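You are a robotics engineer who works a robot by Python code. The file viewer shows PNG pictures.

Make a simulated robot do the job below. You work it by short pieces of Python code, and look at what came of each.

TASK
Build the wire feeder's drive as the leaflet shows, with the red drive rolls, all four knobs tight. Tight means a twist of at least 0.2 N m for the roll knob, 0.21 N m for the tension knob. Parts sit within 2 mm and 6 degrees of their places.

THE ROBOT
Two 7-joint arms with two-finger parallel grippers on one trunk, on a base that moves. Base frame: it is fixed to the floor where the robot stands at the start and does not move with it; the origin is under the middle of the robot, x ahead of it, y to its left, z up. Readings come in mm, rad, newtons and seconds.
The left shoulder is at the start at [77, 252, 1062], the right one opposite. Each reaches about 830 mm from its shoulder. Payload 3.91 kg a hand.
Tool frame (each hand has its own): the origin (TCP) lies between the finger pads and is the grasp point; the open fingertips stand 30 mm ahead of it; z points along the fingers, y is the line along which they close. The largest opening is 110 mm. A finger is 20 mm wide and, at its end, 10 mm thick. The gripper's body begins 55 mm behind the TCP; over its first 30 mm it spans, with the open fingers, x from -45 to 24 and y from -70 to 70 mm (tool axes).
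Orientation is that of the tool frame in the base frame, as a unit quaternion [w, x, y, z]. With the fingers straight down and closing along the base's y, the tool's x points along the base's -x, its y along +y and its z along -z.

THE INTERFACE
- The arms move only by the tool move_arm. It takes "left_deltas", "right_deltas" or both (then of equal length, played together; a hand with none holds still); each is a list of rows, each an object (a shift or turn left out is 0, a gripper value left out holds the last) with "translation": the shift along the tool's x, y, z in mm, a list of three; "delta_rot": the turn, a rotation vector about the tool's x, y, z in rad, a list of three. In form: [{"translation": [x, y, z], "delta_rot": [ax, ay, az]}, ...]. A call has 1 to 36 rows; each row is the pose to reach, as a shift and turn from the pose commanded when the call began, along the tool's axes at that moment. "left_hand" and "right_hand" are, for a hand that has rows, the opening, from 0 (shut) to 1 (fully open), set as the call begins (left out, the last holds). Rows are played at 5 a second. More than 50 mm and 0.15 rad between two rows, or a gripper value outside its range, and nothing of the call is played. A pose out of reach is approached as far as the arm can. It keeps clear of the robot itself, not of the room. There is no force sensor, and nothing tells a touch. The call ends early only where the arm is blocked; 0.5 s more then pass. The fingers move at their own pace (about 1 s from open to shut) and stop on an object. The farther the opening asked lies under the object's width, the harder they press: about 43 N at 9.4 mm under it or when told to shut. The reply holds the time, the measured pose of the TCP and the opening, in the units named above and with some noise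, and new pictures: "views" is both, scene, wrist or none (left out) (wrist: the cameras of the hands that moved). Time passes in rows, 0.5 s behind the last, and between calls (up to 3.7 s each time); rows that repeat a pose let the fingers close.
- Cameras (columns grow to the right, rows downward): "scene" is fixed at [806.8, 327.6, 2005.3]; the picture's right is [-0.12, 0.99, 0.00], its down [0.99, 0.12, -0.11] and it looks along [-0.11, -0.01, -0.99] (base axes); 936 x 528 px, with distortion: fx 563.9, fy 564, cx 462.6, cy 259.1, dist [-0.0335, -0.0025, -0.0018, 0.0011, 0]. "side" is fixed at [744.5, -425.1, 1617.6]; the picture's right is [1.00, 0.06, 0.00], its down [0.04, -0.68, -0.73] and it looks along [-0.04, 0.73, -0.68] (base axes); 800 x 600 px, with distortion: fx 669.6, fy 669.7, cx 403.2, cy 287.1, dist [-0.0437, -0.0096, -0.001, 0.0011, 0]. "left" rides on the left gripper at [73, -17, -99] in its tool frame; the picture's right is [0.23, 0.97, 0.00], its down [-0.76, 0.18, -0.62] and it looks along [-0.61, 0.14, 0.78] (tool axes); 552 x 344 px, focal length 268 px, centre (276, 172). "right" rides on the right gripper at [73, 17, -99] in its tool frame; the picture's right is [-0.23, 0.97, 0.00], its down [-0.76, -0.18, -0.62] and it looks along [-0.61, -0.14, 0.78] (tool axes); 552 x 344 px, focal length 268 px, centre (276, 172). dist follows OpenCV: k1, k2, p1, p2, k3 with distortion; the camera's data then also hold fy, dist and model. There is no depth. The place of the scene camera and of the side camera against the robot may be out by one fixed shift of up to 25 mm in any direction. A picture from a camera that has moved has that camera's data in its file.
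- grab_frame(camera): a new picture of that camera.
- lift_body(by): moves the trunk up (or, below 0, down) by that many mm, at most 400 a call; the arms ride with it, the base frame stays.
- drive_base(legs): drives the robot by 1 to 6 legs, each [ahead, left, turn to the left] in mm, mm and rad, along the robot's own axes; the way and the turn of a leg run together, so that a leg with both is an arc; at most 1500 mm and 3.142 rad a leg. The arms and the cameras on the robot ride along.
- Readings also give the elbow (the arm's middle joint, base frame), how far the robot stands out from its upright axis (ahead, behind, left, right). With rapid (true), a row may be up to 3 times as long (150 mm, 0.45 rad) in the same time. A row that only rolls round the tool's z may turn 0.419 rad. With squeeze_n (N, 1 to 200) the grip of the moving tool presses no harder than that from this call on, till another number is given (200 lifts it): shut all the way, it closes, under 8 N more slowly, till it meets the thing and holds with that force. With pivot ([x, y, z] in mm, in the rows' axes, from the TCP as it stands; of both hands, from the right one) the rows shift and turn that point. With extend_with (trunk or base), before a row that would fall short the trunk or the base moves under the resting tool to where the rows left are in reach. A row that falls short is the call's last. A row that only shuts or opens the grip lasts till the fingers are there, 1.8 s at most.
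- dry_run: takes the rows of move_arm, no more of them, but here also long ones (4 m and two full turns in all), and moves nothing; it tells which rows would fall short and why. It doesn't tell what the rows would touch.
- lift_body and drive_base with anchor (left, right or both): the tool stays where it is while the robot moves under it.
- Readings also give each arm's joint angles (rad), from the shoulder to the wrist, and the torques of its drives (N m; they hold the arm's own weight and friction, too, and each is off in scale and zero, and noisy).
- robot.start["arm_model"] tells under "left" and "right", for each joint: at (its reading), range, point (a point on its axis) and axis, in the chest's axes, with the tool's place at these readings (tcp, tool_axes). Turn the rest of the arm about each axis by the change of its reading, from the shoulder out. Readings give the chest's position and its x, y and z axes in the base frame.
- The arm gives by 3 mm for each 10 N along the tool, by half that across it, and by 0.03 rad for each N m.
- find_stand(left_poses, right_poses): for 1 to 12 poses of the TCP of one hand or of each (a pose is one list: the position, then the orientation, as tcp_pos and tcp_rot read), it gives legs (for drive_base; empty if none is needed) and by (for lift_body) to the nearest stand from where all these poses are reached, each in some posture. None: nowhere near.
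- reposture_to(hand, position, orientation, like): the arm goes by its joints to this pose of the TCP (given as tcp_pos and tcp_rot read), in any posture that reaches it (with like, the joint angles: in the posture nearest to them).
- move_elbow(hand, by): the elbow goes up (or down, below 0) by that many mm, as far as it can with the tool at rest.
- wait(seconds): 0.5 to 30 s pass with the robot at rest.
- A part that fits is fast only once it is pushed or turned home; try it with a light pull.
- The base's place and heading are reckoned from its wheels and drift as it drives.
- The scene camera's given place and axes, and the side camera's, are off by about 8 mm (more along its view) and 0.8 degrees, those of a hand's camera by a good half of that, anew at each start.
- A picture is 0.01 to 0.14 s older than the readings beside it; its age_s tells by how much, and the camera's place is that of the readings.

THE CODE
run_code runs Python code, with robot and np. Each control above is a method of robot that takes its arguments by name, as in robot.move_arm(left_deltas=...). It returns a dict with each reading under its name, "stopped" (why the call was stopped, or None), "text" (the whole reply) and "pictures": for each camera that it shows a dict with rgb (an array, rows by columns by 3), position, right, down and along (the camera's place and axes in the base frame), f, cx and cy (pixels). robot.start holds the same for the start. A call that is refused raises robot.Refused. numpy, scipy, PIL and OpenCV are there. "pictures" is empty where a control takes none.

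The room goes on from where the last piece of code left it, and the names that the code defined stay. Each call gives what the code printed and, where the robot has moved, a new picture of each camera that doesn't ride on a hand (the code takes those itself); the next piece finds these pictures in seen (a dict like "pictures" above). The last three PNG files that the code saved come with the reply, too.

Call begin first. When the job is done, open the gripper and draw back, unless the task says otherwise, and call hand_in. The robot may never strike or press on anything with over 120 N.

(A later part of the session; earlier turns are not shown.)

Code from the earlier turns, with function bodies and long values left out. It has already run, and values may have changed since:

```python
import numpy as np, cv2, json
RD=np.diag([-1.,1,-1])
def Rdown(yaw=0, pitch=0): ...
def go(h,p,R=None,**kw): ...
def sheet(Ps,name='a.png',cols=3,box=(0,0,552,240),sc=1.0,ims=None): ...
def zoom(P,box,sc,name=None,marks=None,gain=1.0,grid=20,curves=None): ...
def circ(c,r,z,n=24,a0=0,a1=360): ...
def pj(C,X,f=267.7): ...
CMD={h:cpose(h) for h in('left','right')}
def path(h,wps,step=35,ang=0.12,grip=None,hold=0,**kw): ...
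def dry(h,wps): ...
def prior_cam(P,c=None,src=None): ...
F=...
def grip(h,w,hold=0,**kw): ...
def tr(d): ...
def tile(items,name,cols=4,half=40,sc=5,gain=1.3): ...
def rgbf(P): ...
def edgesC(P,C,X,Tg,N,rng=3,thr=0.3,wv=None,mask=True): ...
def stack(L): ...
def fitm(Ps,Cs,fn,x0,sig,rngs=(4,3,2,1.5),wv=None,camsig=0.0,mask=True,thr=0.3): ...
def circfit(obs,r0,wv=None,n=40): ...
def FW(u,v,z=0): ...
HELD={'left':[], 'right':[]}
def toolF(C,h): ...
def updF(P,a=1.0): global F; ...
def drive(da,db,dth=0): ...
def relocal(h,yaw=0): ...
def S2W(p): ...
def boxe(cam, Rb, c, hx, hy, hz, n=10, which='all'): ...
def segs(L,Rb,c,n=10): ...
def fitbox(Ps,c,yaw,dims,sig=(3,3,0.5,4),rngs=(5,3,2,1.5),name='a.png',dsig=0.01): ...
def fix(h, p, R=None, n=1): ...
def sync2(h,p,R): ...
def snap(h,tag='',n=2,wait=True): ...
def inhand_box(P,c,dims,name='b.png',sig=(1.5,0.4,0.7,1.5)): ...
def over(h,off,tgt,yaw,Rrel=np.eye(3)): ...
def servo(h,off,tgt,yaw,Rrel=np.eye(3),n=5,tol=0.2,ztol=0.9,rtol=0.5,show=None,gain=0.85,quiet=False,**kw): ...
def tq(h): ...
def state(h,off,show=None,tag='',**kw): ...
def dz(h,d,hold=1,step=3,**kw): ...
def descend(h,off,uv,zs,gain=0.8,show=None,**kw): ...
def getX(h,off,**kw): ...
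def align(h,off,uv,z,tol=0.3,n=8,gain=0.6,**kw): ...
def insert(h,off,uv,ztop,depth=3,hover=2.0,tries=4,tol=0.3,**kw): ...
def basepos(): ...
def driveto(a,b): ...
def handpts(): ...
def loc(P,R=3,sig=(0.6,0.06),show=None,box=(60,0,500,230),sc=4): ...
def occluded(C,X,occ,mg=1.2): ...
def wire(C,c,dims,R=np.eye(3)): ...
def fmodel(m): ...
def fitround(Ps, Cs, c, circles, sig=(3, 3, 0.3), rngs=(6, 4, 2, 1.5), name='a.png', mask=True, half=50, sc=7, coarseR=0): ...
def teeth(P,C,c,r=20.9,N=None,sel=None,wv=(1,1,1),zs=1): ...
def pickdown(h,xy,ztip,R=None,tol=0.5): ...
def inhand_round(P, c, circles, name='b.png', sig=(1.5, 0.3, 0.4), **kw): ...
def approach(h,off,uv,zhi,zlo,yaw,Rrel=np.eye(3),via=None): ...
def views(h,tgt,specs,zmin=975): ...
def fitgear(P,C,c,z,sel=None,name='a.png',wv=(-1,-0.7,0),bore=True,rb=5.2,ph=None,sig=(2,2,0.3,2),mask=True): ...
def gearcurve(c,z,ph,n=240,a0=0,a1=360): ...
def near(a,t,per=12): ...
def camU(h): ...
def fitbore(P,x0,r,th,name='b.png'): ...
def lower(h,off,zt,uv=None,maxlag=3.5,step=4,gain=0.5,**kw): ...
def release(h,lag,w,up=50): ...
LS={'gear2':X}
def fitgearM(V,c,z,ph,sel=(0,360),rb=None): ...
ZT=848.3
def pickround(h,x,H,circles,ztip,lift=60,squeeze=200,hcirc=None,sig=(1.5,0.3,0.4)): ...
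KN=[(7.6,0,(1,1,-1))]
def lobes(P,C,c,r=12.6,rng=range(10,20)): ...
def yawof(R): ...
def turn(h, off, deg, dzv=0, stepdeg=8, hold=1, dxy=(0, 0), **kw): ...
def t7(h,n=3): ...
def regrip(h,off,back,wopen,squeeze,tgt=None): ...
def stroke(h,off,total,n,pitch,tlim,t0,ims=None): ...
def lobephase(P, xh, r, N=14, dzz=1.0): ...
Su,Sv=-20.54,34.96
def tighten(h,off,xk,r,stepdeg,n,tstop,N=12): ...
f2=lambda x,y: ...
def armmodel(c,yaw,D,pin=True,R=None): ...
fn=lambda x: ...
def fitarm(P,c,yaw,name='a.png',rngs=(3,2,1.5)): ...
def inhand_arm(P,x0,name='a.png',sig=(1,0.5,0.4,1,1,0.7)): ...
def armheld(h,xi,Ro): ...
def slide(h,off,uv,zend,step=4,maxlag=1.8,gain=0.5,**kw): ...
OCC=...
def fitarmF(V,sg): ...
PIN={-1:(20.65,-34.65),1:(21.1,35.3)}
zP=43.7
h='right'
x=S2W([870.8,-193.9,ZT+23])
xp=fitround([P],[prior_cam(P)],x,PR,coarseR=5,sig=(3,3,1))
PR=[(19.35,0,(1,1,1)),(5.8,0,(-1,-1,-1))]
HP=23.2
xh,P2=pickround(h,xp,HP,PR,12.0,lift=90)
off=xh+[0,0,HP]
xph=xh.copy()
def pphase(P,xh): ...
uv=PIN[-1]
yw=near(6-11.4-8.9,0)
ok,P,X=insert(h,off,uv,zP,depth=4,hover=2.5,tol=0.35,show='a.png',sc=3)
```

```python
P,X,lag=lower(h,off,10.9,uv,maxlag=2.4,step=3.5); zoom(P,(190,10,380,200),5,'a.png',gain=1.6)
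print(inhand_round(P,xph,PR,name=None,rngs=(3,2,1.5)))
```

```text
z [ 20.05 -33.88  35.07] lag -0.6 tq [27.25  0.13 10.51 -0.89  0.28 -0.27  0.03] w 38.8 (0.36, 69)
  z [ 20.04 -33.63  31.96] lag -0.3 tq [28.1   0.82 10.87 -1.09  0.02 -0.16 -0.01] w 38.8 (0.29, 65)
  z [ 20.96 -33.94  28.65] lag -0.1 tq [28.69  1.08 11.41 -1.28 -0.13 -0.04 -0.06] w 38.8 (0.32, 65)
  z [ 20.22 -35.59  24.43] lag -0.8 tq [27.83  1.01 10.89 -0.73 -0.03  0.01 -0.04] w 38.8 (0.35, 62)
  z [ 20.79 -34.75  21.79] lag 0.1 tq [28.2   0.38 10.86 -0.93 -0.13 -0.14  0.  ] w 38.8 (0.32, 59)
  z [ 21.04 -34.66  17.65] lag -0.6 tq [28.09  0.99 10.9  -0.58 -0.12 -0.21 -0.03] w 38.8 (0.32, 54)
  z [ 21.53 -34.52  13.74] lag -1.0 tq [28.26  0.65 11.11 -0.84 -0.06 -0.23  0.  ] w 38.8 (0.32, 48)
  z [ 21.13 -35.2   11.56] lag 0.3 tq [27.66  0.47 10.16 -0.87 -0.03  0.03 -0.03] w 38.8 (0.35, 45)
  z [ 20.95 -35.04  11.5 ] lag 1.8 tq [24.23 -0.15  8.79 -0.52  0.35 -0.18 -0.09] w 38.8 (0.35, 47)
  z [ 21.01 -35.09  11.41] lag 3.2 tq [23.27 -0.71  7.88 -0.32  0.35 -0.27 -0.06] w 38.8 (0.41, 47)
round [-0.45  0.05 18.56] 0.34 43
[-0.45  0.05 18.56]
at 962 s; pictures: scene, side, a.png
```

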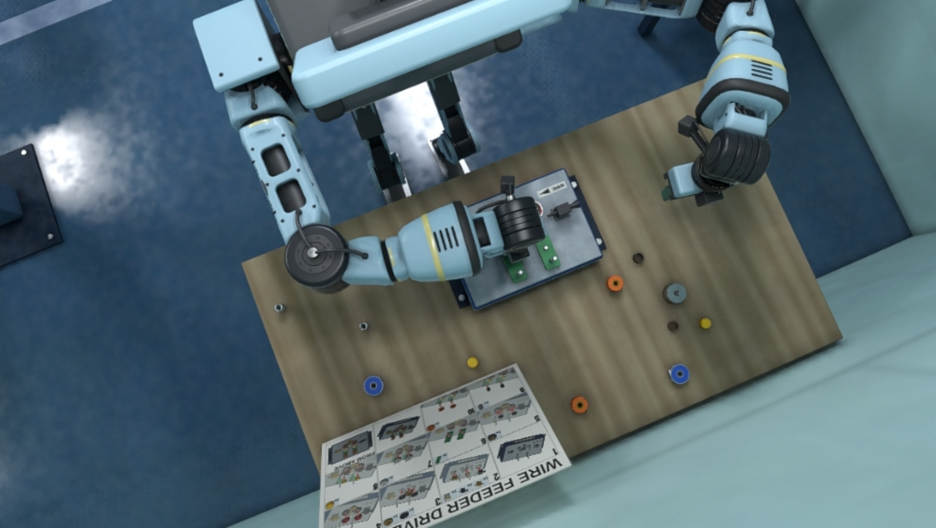

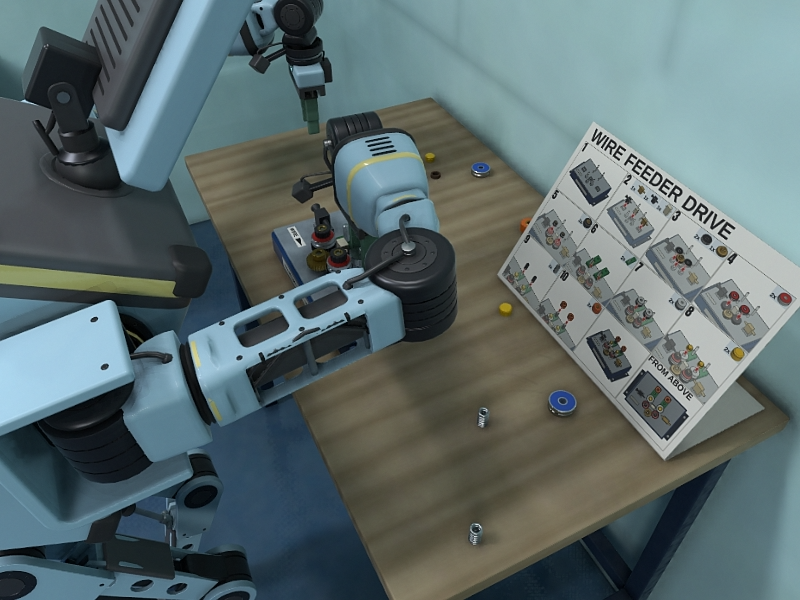

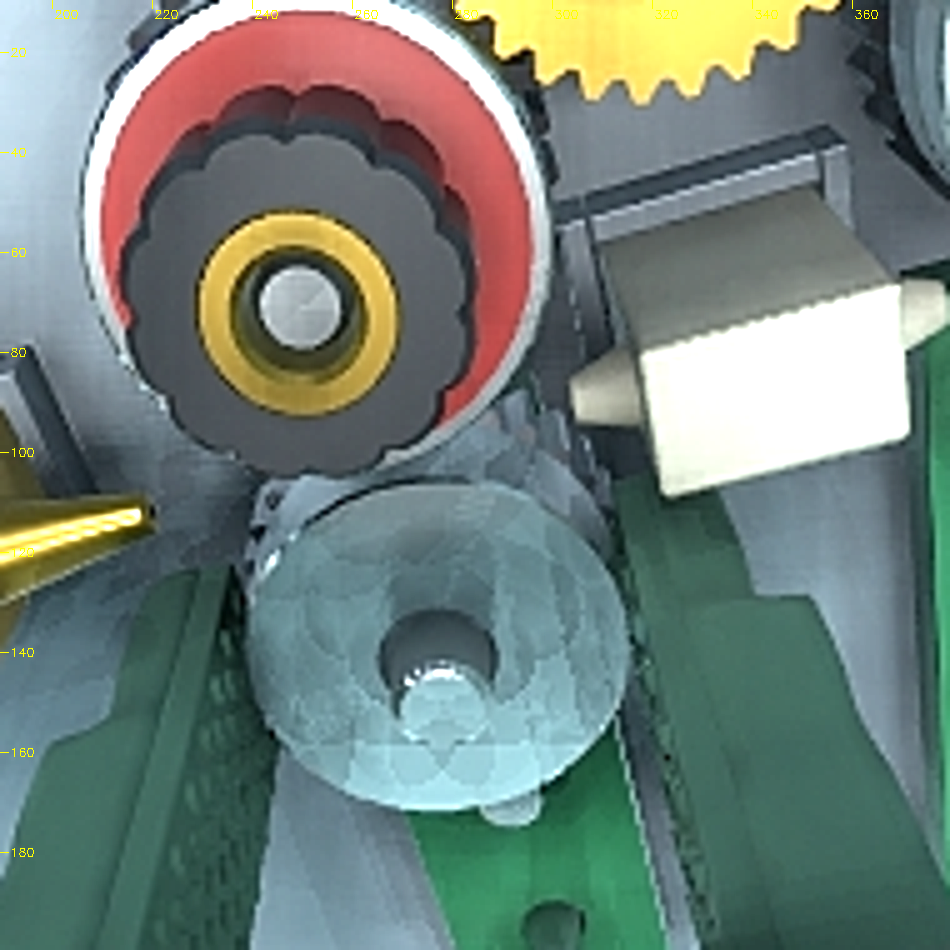

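```python
release(h,lag,46,up=75)
OCC+=[('cyl',20.7,-Sv,21.8,11,20.6),('cyl',20.7,-Sv,20,20,34.3)]
path(h,[([700,-300,1040],Rdown(0))],step=45)
driveto(345,-10)
h='left'; P=relocal(h,-10); F[2]=902.3
x=LS['press2']; R=Rdown(0)
wp=[([CMD[h][0][0],CMD[h][0][1],1020],None),([x[0],x[1],1000],R),([x[0],x[1],925],R)]
t=dry(h,wp+[([x[0],x[1],888],R)]); print(t); assert 'every' in t
grip(h,56); r=path(h,wp); fix(h,[x[0],x[1],925],R)
P=snap(h); xp=fitround([P],[prior_cam(P)],[x[0],x[1],ZT+HP],PR,coarseR=5)
print(teeth(P,prior_cam(P),[xp[0],xp[1],ZT+9.6],21,30,sel=(130,230),wv=(1,1,1)),teeth(P,prior_cam(P),[xp[0],xp[1],ZT],21,30,sel=(130,230),wv=(-1,-1,-1)))
zoom(P,(100,0,460,240),3,'b.png',gain=1.3);
```

```text
base [346.1   -7.02] 0.496
fit (array([-0.37, -0.19,  0.08,  0.08,  0.15,  0.05]), 0.28, 141)
F [735.4   74.96 902.56  -0.71] change [ 0.38 -0.14  0.26 -0.03] (array([ 0.06, -0.05, -0.05,  0.03,  0.07,  0.06]), 0.28, 141)
every row is in reach
round [976.24 325.25 871.81] 0.42 71
(1.1729819842823526, 0.5558243834545125) (0.8447898658747547, 0.26664402669748)
at 978 s; pictures: scene, side, a.png, b.png
```

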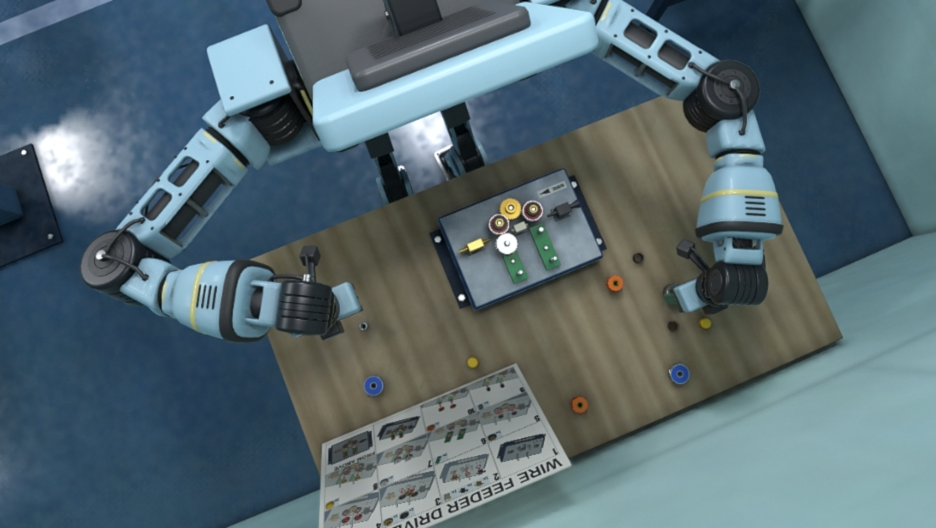

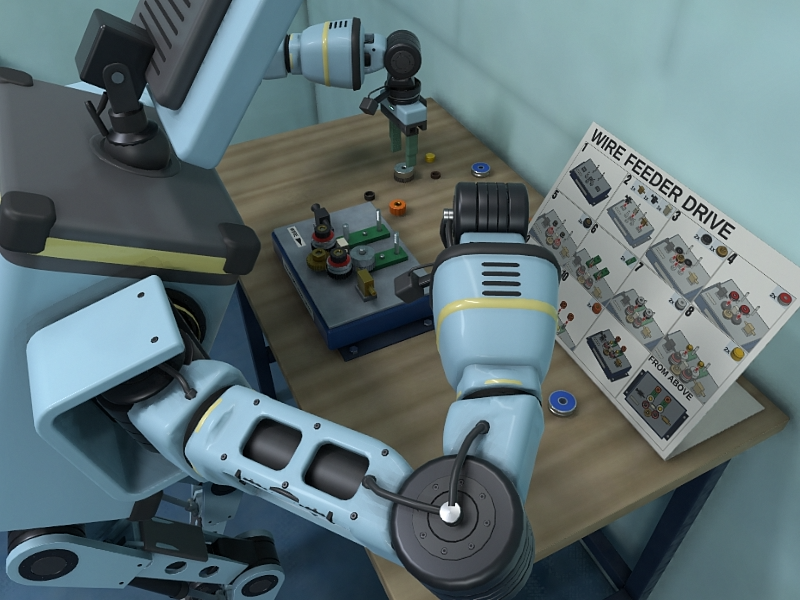

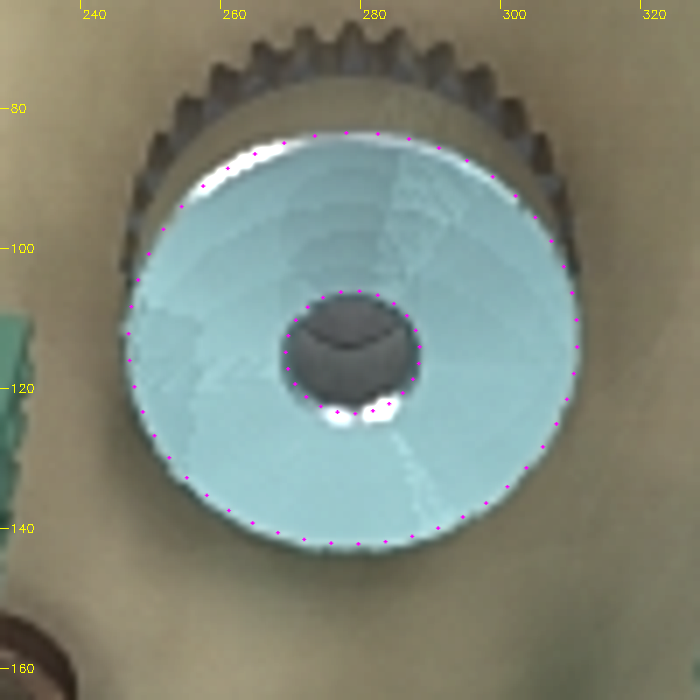

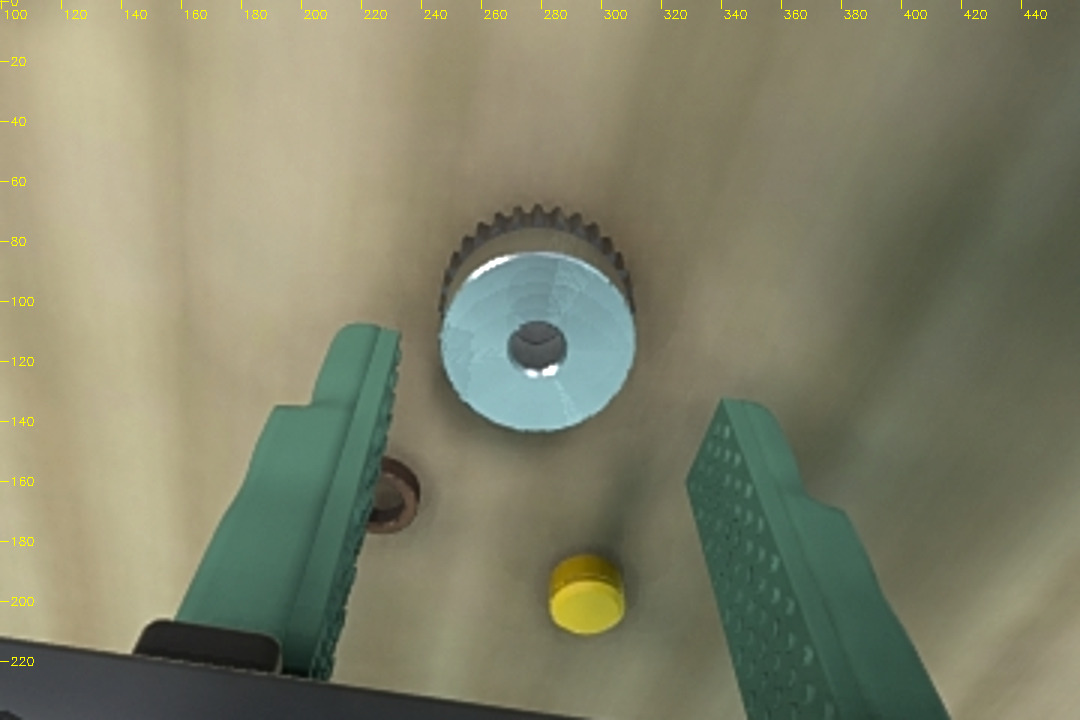

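```python
PR=[(19.55,0,(1,1,1)),(5.9,0,(-1,-1,-1))]
xh,P2=pickround(h,xp,HP,PR,12.0,lift=90); off=xh+[0,0,HP]; xph=xh.copy()
HELD[h]=[('tcyl',xh[0],0,20,xh[2],xh[2]+HP),('tcyl',xh[0],0,21.8,xh[2]+HP-9.6,xh[2]+HP)]
print(off,pphase(P2,xh),yawof(P2['ms'][1]))
```

```text
pickdown err [-0.07  0.36 -1.22]
round [975.99 326.11 871.85] 0.27 66
in tool [ 0.16  0.62 17.22]
w 38.7 [976.25 325.6  889.2 ]
w 38.7
round [ 0.45 -0.02 17.24] 0.43 43
ztop 17.638612163746576
[ 0.45 -0.02 40.44] ((5.363329256932522, 0.269397813334989), (11.90172638681704, 0.6766441867858322)) 0.3024064471395673
at 984 s; pictures: scene, side, b.png
```

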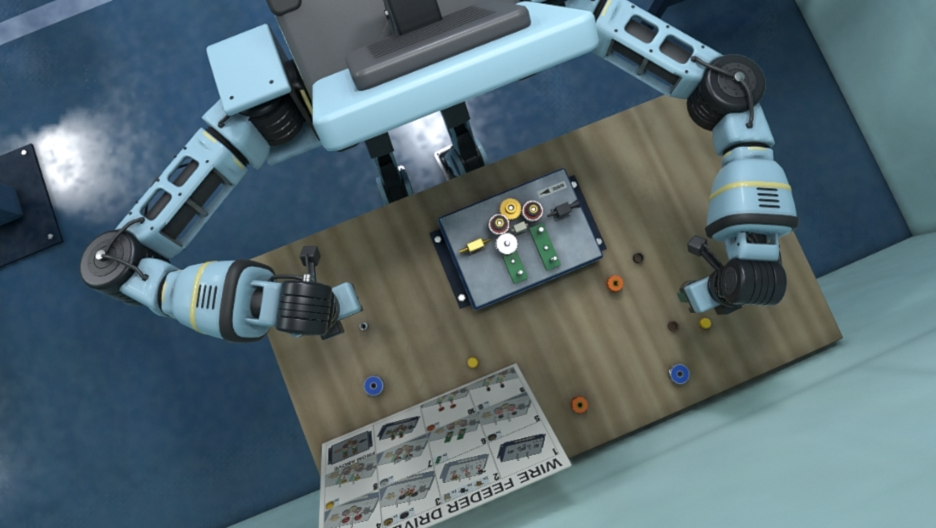

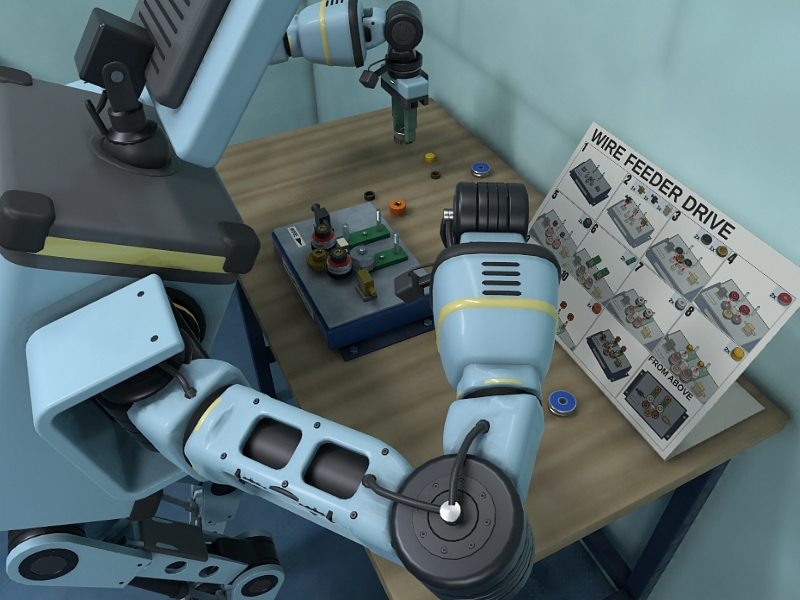

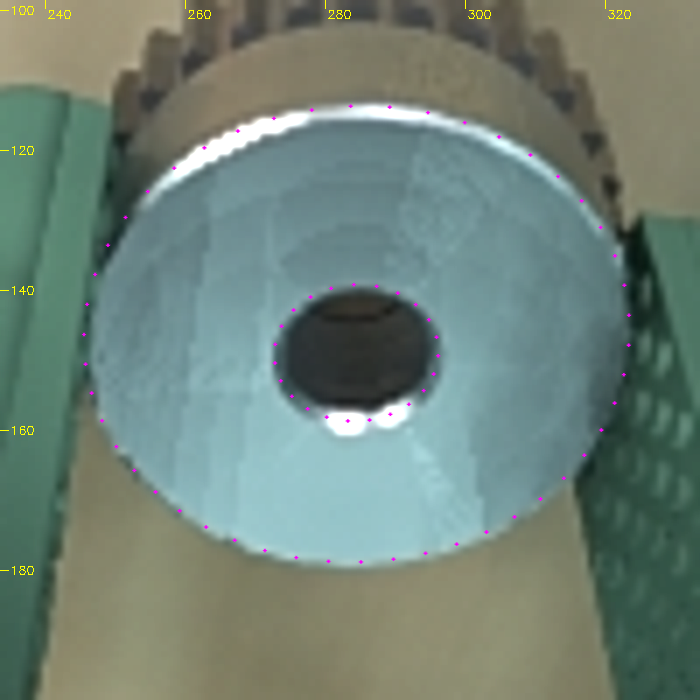

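```python
uv=PIN[1]; yw=0.7
approach(h,off,uv,zP+25,zP+5,yw)
ok,P,X=insert(h,off,uv,zP,depth=4,hover=2.5,tol=0.4,show='b.png',sc=3); print(ok)
if ok:
    P,X,lag=lower(h,off,10.9,uv,maxlag=2.4,step=3.5); zoom(P,(190,10,380,200),5,'a.png',gain=1.6)
    print(inhand_round(P,xph,PR,name=None,rngs=(3,2,1.5)))
```

```text
servo 0 err [ 0.73  0.63 -0.18] rot [-0.34 -0.3   0.24] (0.22, 106)
  servo 1 err [ 0.33  0.7  -0.08] rot [ 0.31 -0.    0.23] (0.2, 107)
  aligned 2 [21.23 35.25 45.26] err [-0.13  0.05  0.94] (0.27, 111)
  try 0 [21.14 35.13 40.21] lag 0.51 tq [15.28 -0.14  7.91 -0.64 -0.03  0.08 -0.08]
True
  z [20.85 35.52 37.12] lag 0.4 tq [14.93 -1.34  8.6  -0.5   0.01  0.08 -0.15] w 38.7 (0.19, 108)
  z [20.8  34.63 33.04] lag -0.2 tq [14.97 -0.84  8.68  0.05  0.01  0.   -0.08] w 38.7 (0.21, 97)
  z [21.08 35.51 29.47] lag -0.2 tq [15.1  -0.36  8.61 -0.26  0.03  0.08 -0.08] w 38.7 (0.31, 83)
  z [21.18 35.62 25.22] lag -1.0 tq [15.84 -0.24  8.89 -0.01  0.05 -0.03 -0.11] w 38.7 (0.25, 79)
  z [20.6  35.15 21.96] lag -0.8 tq [14.74 -0.81  8.56 -0.54  0.14  0.01 -0.16] w 38.7 (0.28, 79)
  z [20.78 35.02 18.85] lag -0.4 tq [15.2  -0.13  8.46 -0.25  0.01  0.11 -0.04] w 38.7 (0.3, 79)
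  z [20.85 35.01 15.38] lag -0.3 tq [14.94  0.22  8.39  0.64  0.02  0.05 -0.18] w 38.7 (0.29, 79)
  z [21.22 35.65 12.34] lag 0.1 tq [15.36 -1.27  8.11  0.04  0.03  0.   -0.06] w 38.7 (0.25, 77)
  z [20.98 35.26 11.73] lag 1.8 tq [13.37 -0.45  7.24  0.2  -0.04  0.22 -0.16] w 38.7 (0.24, 79)
  z [20.97 35.27 11.7 ] lag 3.3 tq [12.62 -0.96  6.41 -0.13  0.04  0.17 -0.13] w 38.7 (0.27, 79)
round [ 0.22  0.07 17.01] 0.26 40
[ 0.22  0.07 17.01]
at 999 s; pictures: scene, side, b.png, a.png
```

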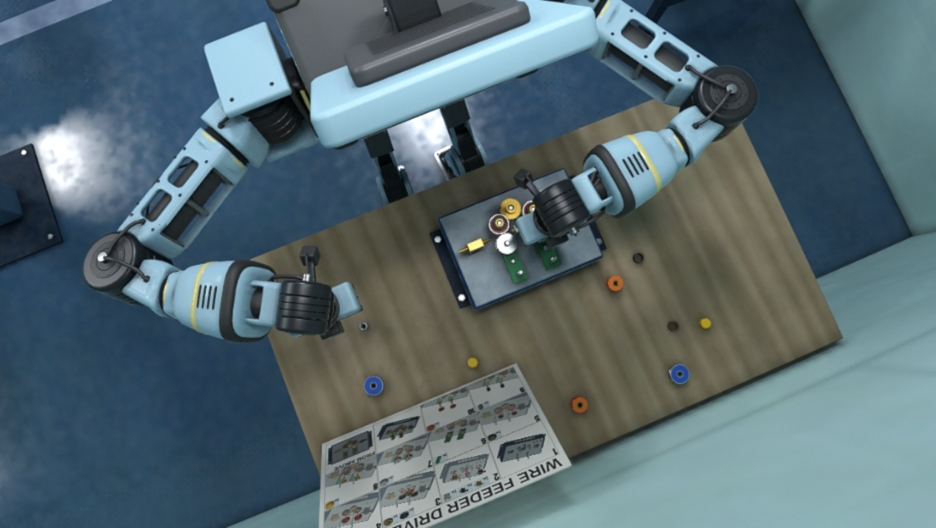

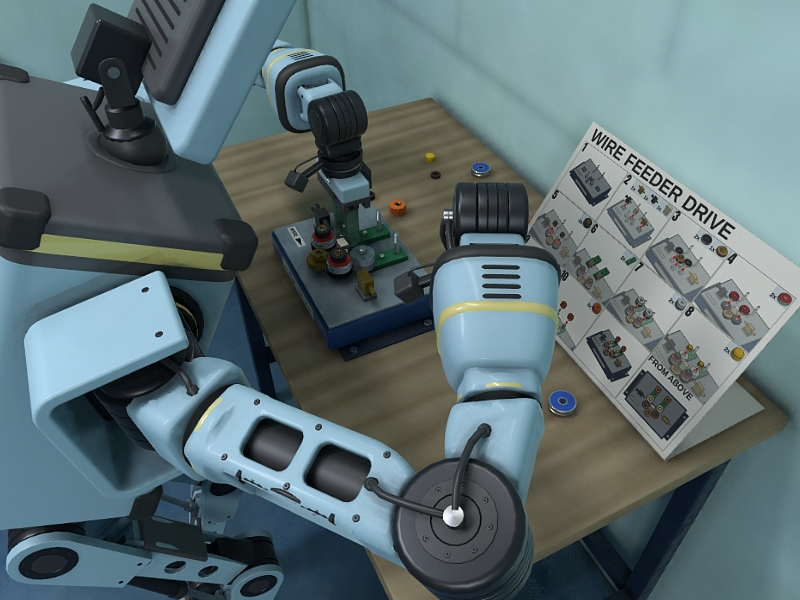

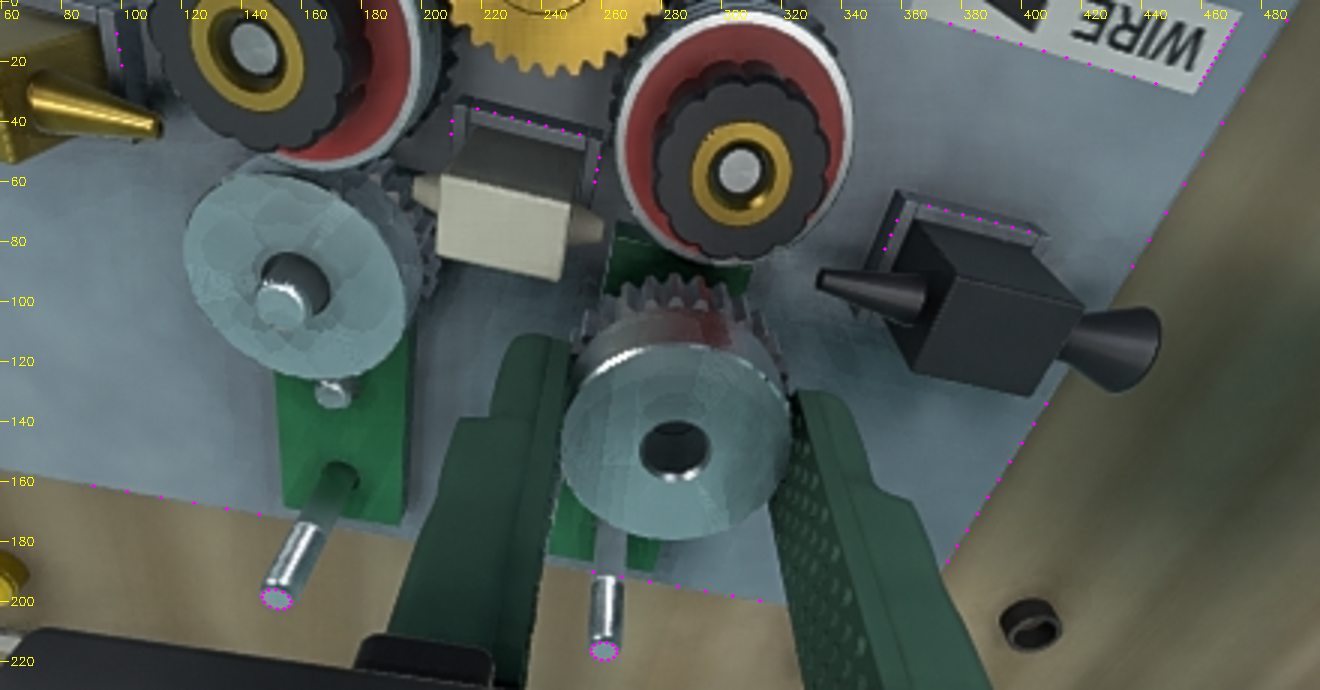

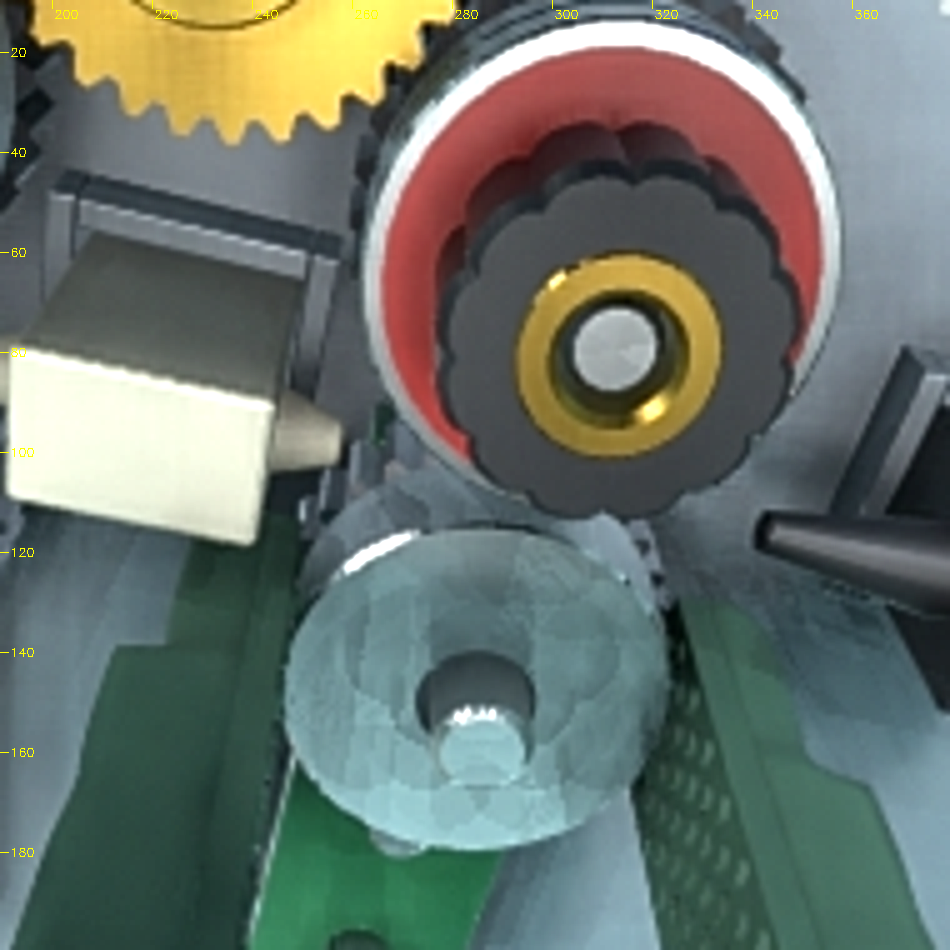

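```python
release(h,lag,46,up=75)
OCC+=[('cyl',20.9,Sv,21.8,11,20.6),('cyl',20.9,Sv,20,20,34.3)]
V=views(h,(20,0,35),[(0,-10,195),(-60,-10,195),(60,-10,195),(-120,-10,195)])
sheet(V,'a.png',cols=2,box=(76,0,476,240),sc=2); print([P['id'] for P in V],[P['fit'][1:] for P in V])
def fitF(V,c,circles,sig=(1,1,1.5),rngs=(2.5,1.8,1.2)):
    return fitround(V,[P['C'] for P in V],c,circles,sig=sig,rngs=rngs,name=None)
for s in(-1,1):
    print('side',s); fitF(V,[*PIN[s],34.5],[(19.6,0,None)]); fitF(V,[*PIN[s],zP],[(3.7,0,None)]); fitF(V,[Su,s*Sv,50.3],KN)
```

```text
[609, 610, 611, 612] [(0.21, 125), (0.39, 97), (0.39, 100), (0.37, 80)]
side -1
round [ 20.48 -35.29  34.74] 0.25 152
round [ 20.08 -35.06  42.56] 0.19 47
round [-20.64 -35.03  51.1 ] 0.24 99
side 1
round [21.61 36.23 35.01] 0.26 159
round [20.86 35.06 44.61] 0.36 47
round [-20.67  35.1   51.18] 0.19 91
at 1017 s; pictures: scene, side, a.png
```

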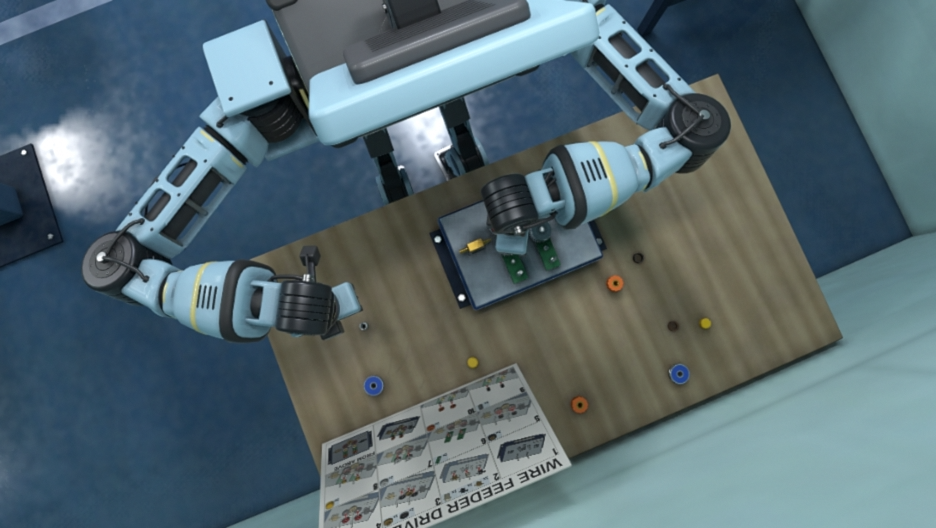

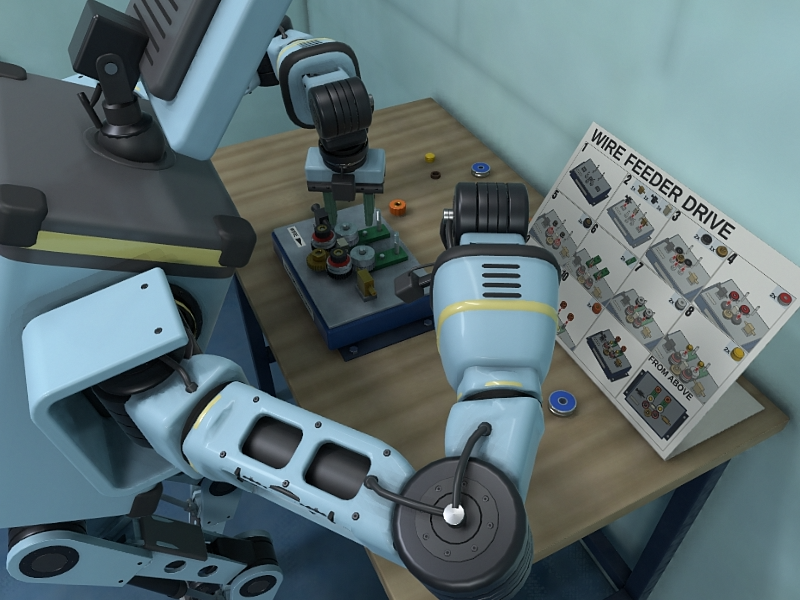

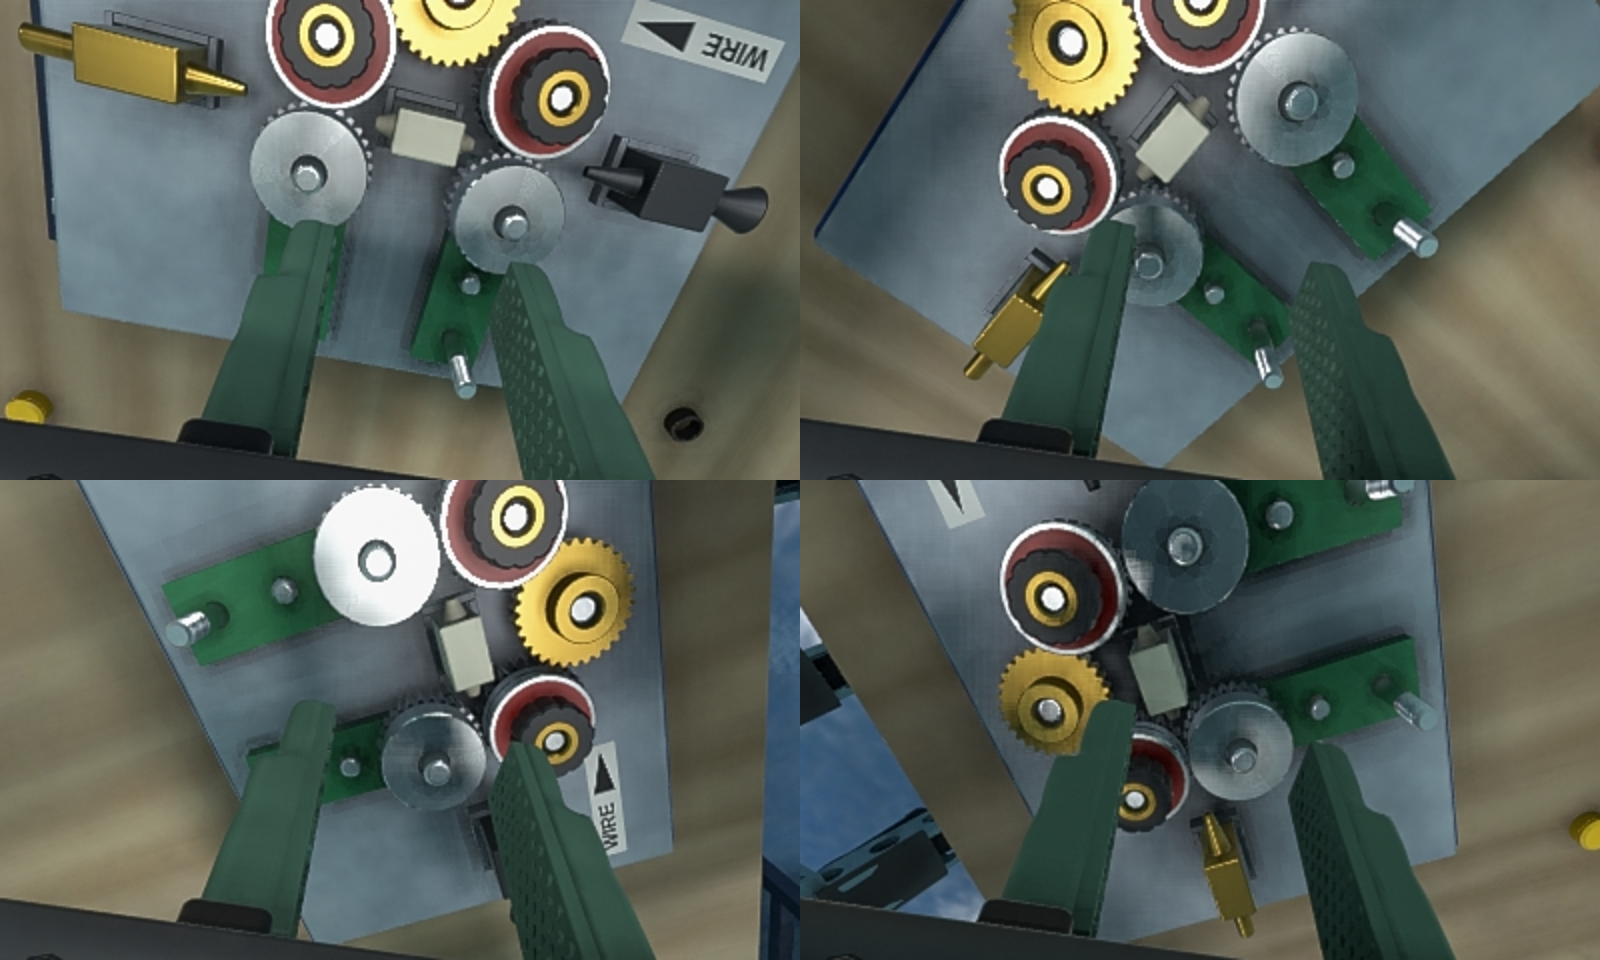

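```python
res={}
for s in(-1,1):
    r=fitF(V,[*PIN[s],34.5],[(19.6,0,None)]); p=fitF(V,[r[0],r[1],zP],[(4.75,-0.8,None),(3.75,0,None)],sig=(0.7,0.7,0.4),rngs=(1.5,1.2)); res[s]=(r,p)
ims=[]
for s in(-1,1):
    for P in V:
        r,p=res[s]; m=pj(P['C'],p[None])[0]
        ims.append(zoom(P,(m[0]-18,m[1]-18,m[0]+18,m[1]+18),10,marks=np.vstack([pj(P['C'],circ(p,3.75,p[2],16)[0]),pj(P['C'],circ(p,4.75,p[2]-0.8,16)[0])]),gain=1.5,grid=0)[:350,:350])
sheet(None,'a.png',cols=4,box=(0,0,350,350),ims=ims)
```

```text
round [ 20.48 -35.29  34.74] 0.25 152
round [ 20.66 -35.15  43.82] 0.38 108
round [21.61 36.23 35.01] 0.26 159
round [21.42 36.4  43.81] 0.38 112
at 1017 s; pictures: a.png
```

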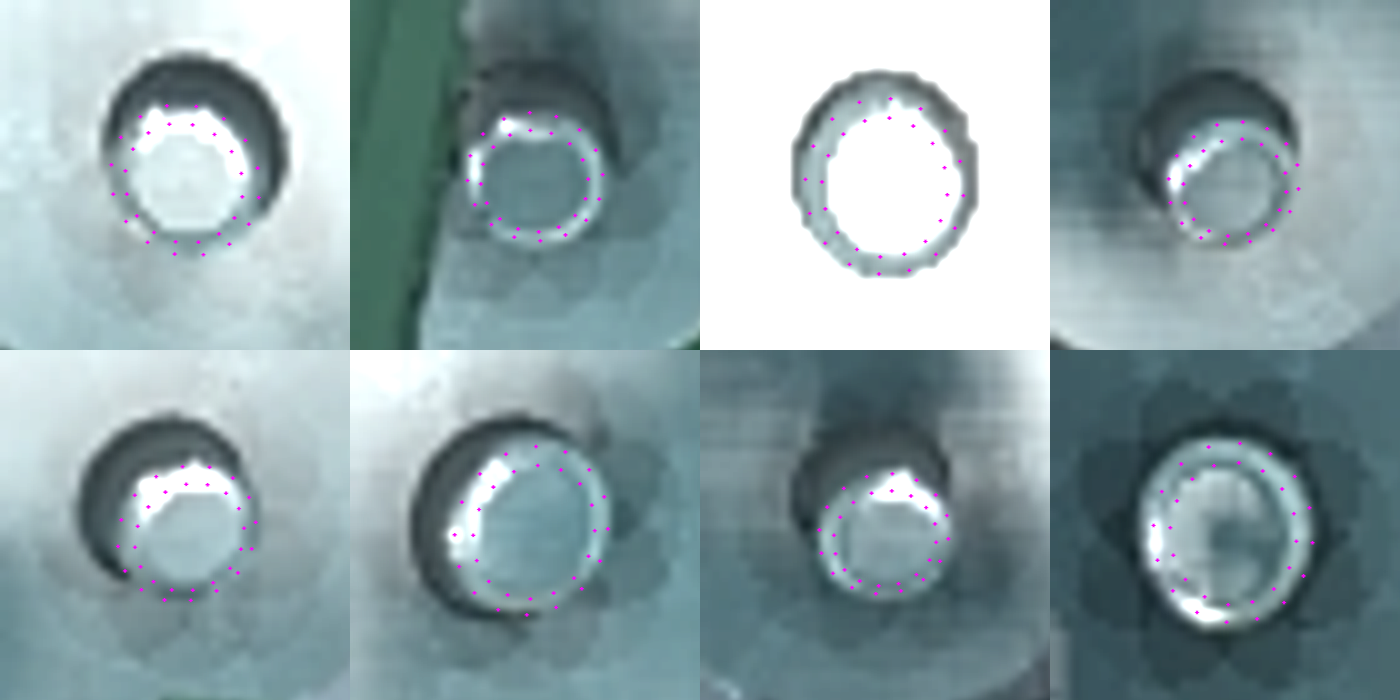

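```python
PIN={-1:(20.65,-35.15),1:(21.4,36.3)}
path('left',[([CMD['left'][0][0],CMD['left'][0][1],1030],None),([800,360,1030],Rdown(-10))],step=45,ang=0.149)
h='right'; x=S2W([944,-106.2,ZT+11.5]); print(x)
grip(h,40); path(h,[([x[0]-20,x[1],1000],Rdown(0))]); fix(h,[x[0],x[1],915],Rdown(0))
P=snap(h); Pc=[P]
YEL=(1,1,-2)
xc=fitround([P],[prior_cam(P)],x,[(11.0,0,None)],coarseR=5,half=35,sc=12)
zoom(P,(100,0,460,240),3,'b.png',gain=1.3);
```

```text
[ 942.43 -109.7   859.8 ]
round [ 943.81 -108.72  859.75] 0.36 32
at 1025 s; pictures: scene, side, a.png, b.png
```

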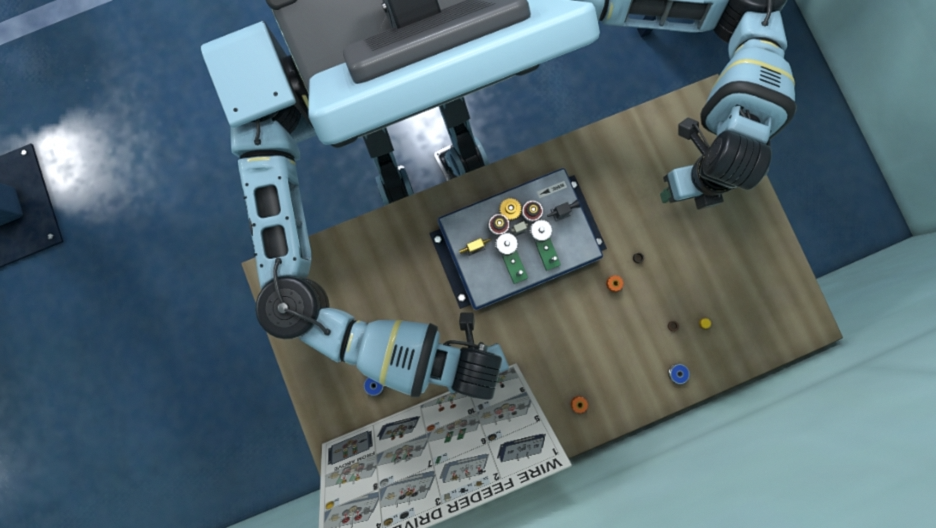

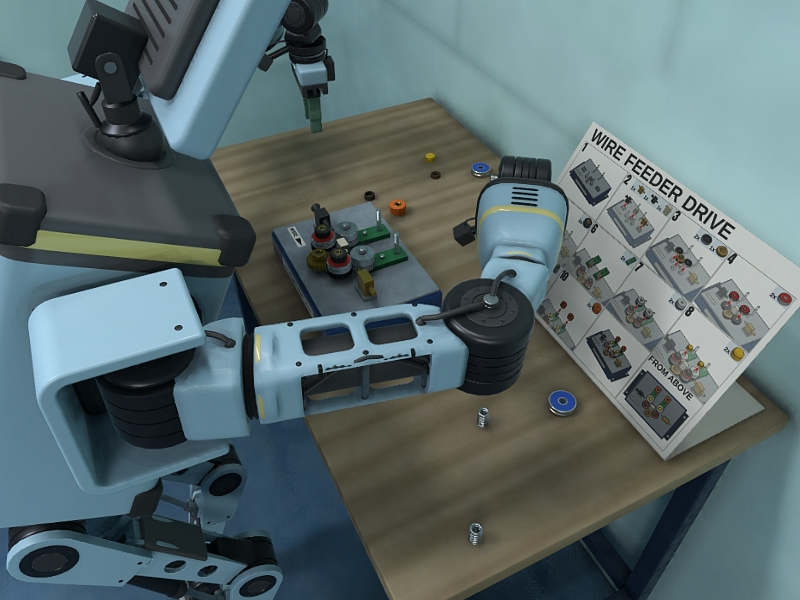

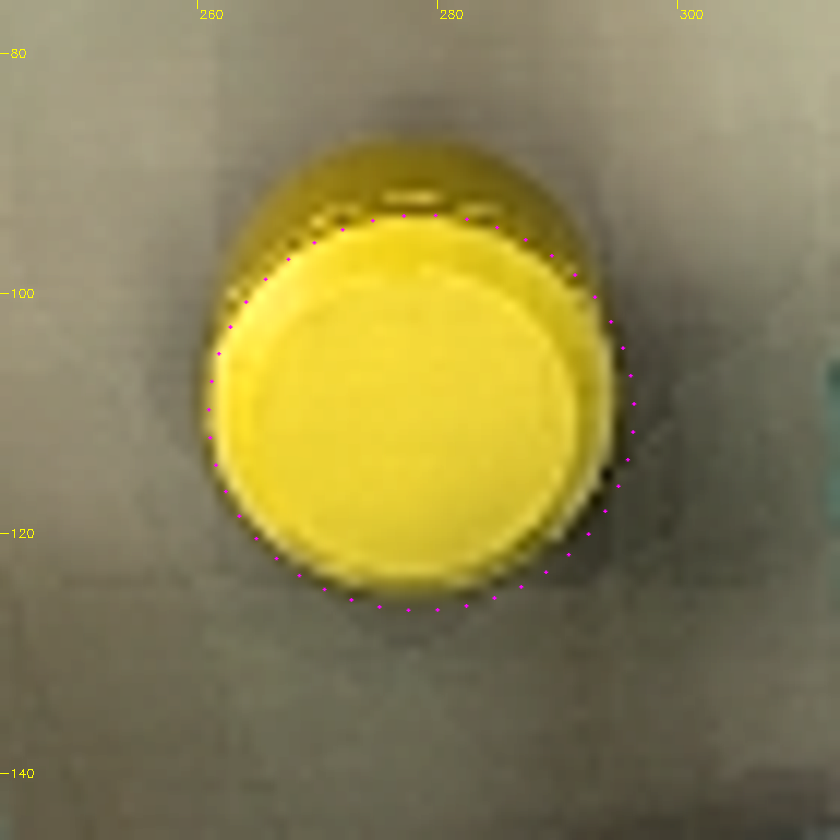

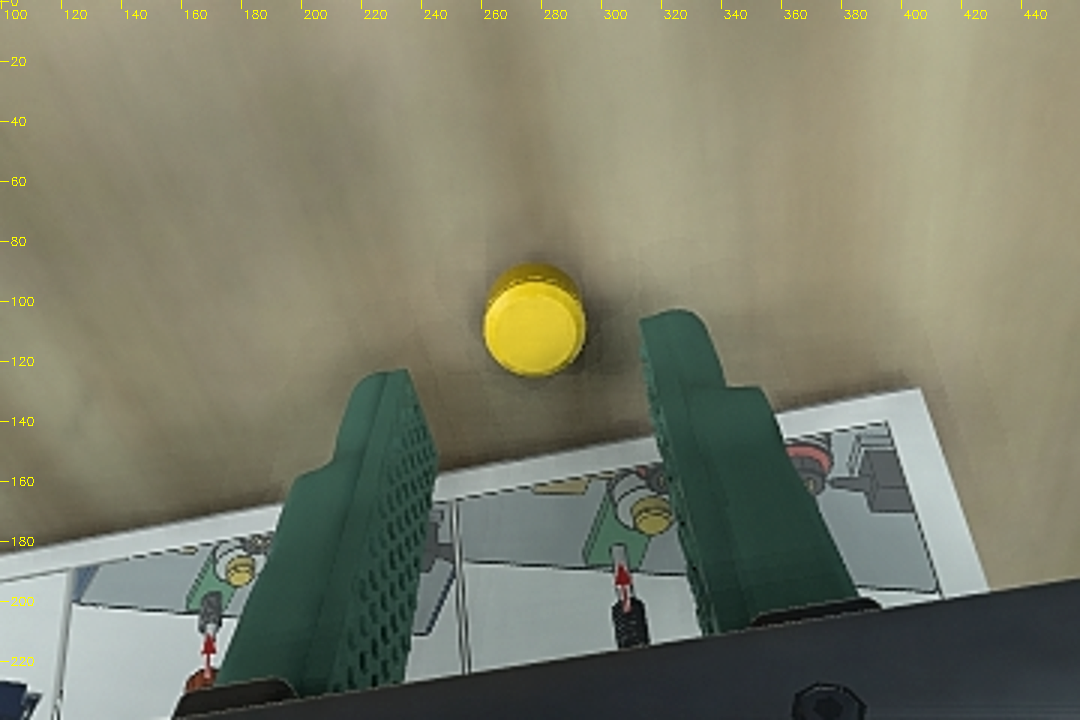

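```python
def capmodel(c,r,h1,r2,h2,az=180):
    # c = centre of the bottom face
    return stack([circ(c[:2],r,c[2],20,az-60,az+60),circ(c[:2],r,c[2]+h1,40)])
WVC=np.vstack([np.tile(np.array([1,0.7,-2.5])/2.8,(20,1)),np.tile(np.array([1,1,-0.7])/1.58,(40,1))])
C=prior_cam(P)
fn=lambda x:capmodel([x[0],x[1],ZT],x[2],x[3],8.5,13,168)
x,e,n=fitm([P],[C],fn,[xc[0]-0.3,xc[1]-0.5,10.5,11.3],[2,2,1,2],rngs=(3,2,1.5),wv=WVC); print(x,e,n)
m=pj(C,np.array([[x[0],x[1],ZT+8]]))[0]
zoom(P,(m[0]-30,m[1]-30,m[0]+30,m[1]+30),14,'a.png',marks=np.vstack([pj(C,fn(x)[0]),pj(C,circ(x[:2],8.5,ZT+x[3]+2,24)[0])]),gain=1.1); xcap=x.copy()
```

```text
[ 943.92 -109.22   10.55    9.77] 0.11 60
at 1025 s; pictures: a.png
```

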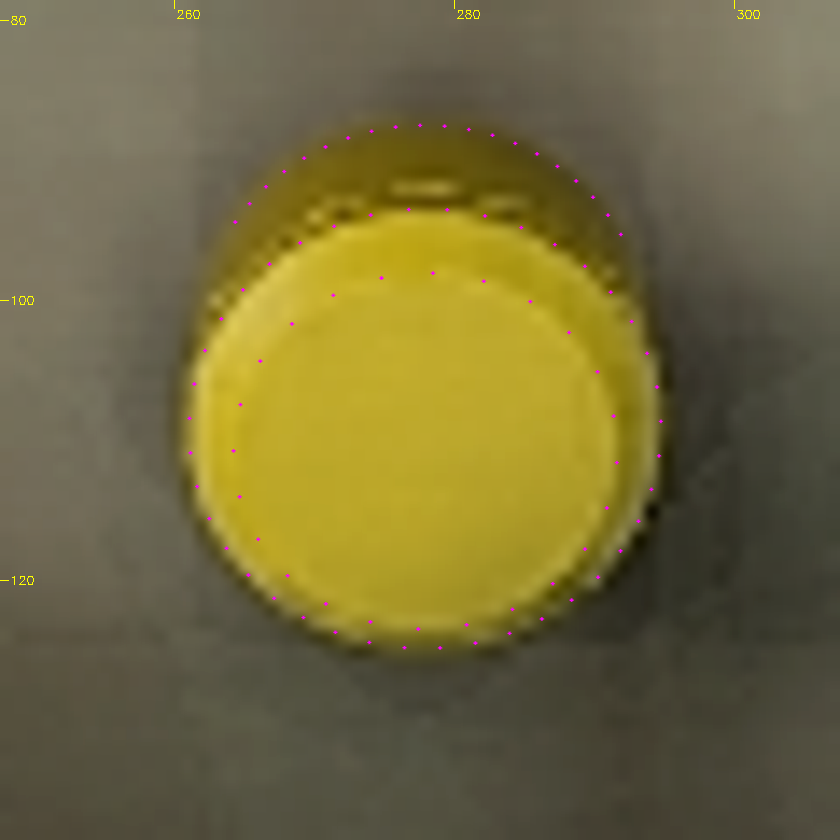

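```python
HC=9.8
CAP=[(10.55,0,(1,1,-0.7)),(10.55,-HC,(1,0.7,-2.5),120,240)]; CAPH=[(10.55,0,(1,1,-0.7)),(10.55,-HC,(1,0.7,-2.5),-50,50)]
xh,P2=pickround(h,xcap,HC,CAP,2.5,lift=90,hcirc=CAPH); off=xh+[0,0,HC]; xch=xh.copy(); print(off)
HELD[h]=[('tcyl',xh[0],0,10.6,xh[2]-2,xh[2]+HC)]
go(h,CMD[h][0]+[-50,0,40])
uv=PIN[-1]
approach(h,off,uv,zP+22,zP+5,0)
P,X=align(h,off,uv,zP+2.5,0.3,show='a.png',sc=3); print(tq(h))
```

```text
pickdown err [-1.2   0.59  0.33]
round [ 944.6  -109.7   858.36] 0.2 83
in tool [-1.93 -1.07 22.76]
round [ 944.27 -109.23  858.61] 0.19 84
in tool [ 0.18 -0.36 22.47]
w 19.5 [ 944.51 -108.88  881.08]
w 19.5
round [-0.21 -0.12 22.99] 0.16 54
ztop 22.980668556498085
[-0.21 -0.12 32.79]
  servo 0 err [-0.09 -0.68 -1.05] rot [ 0.06  0.23 -0.1 ] (0.33, 98)
  servo 1 err [-0.25 -0.45  0.65] rot [ 0.04  0.28 -0.13] (0.33, 99)
  aligned 8 [ 20.35 -34.95  45.81] err [ 0.3  -0.2   0.39] (0.39, 73)
[25.5   0.55 10.06 -0.61 -0.15 -0.18  0.  ]
at 1041 s; pictures: scene, side, b.png, a.png
```

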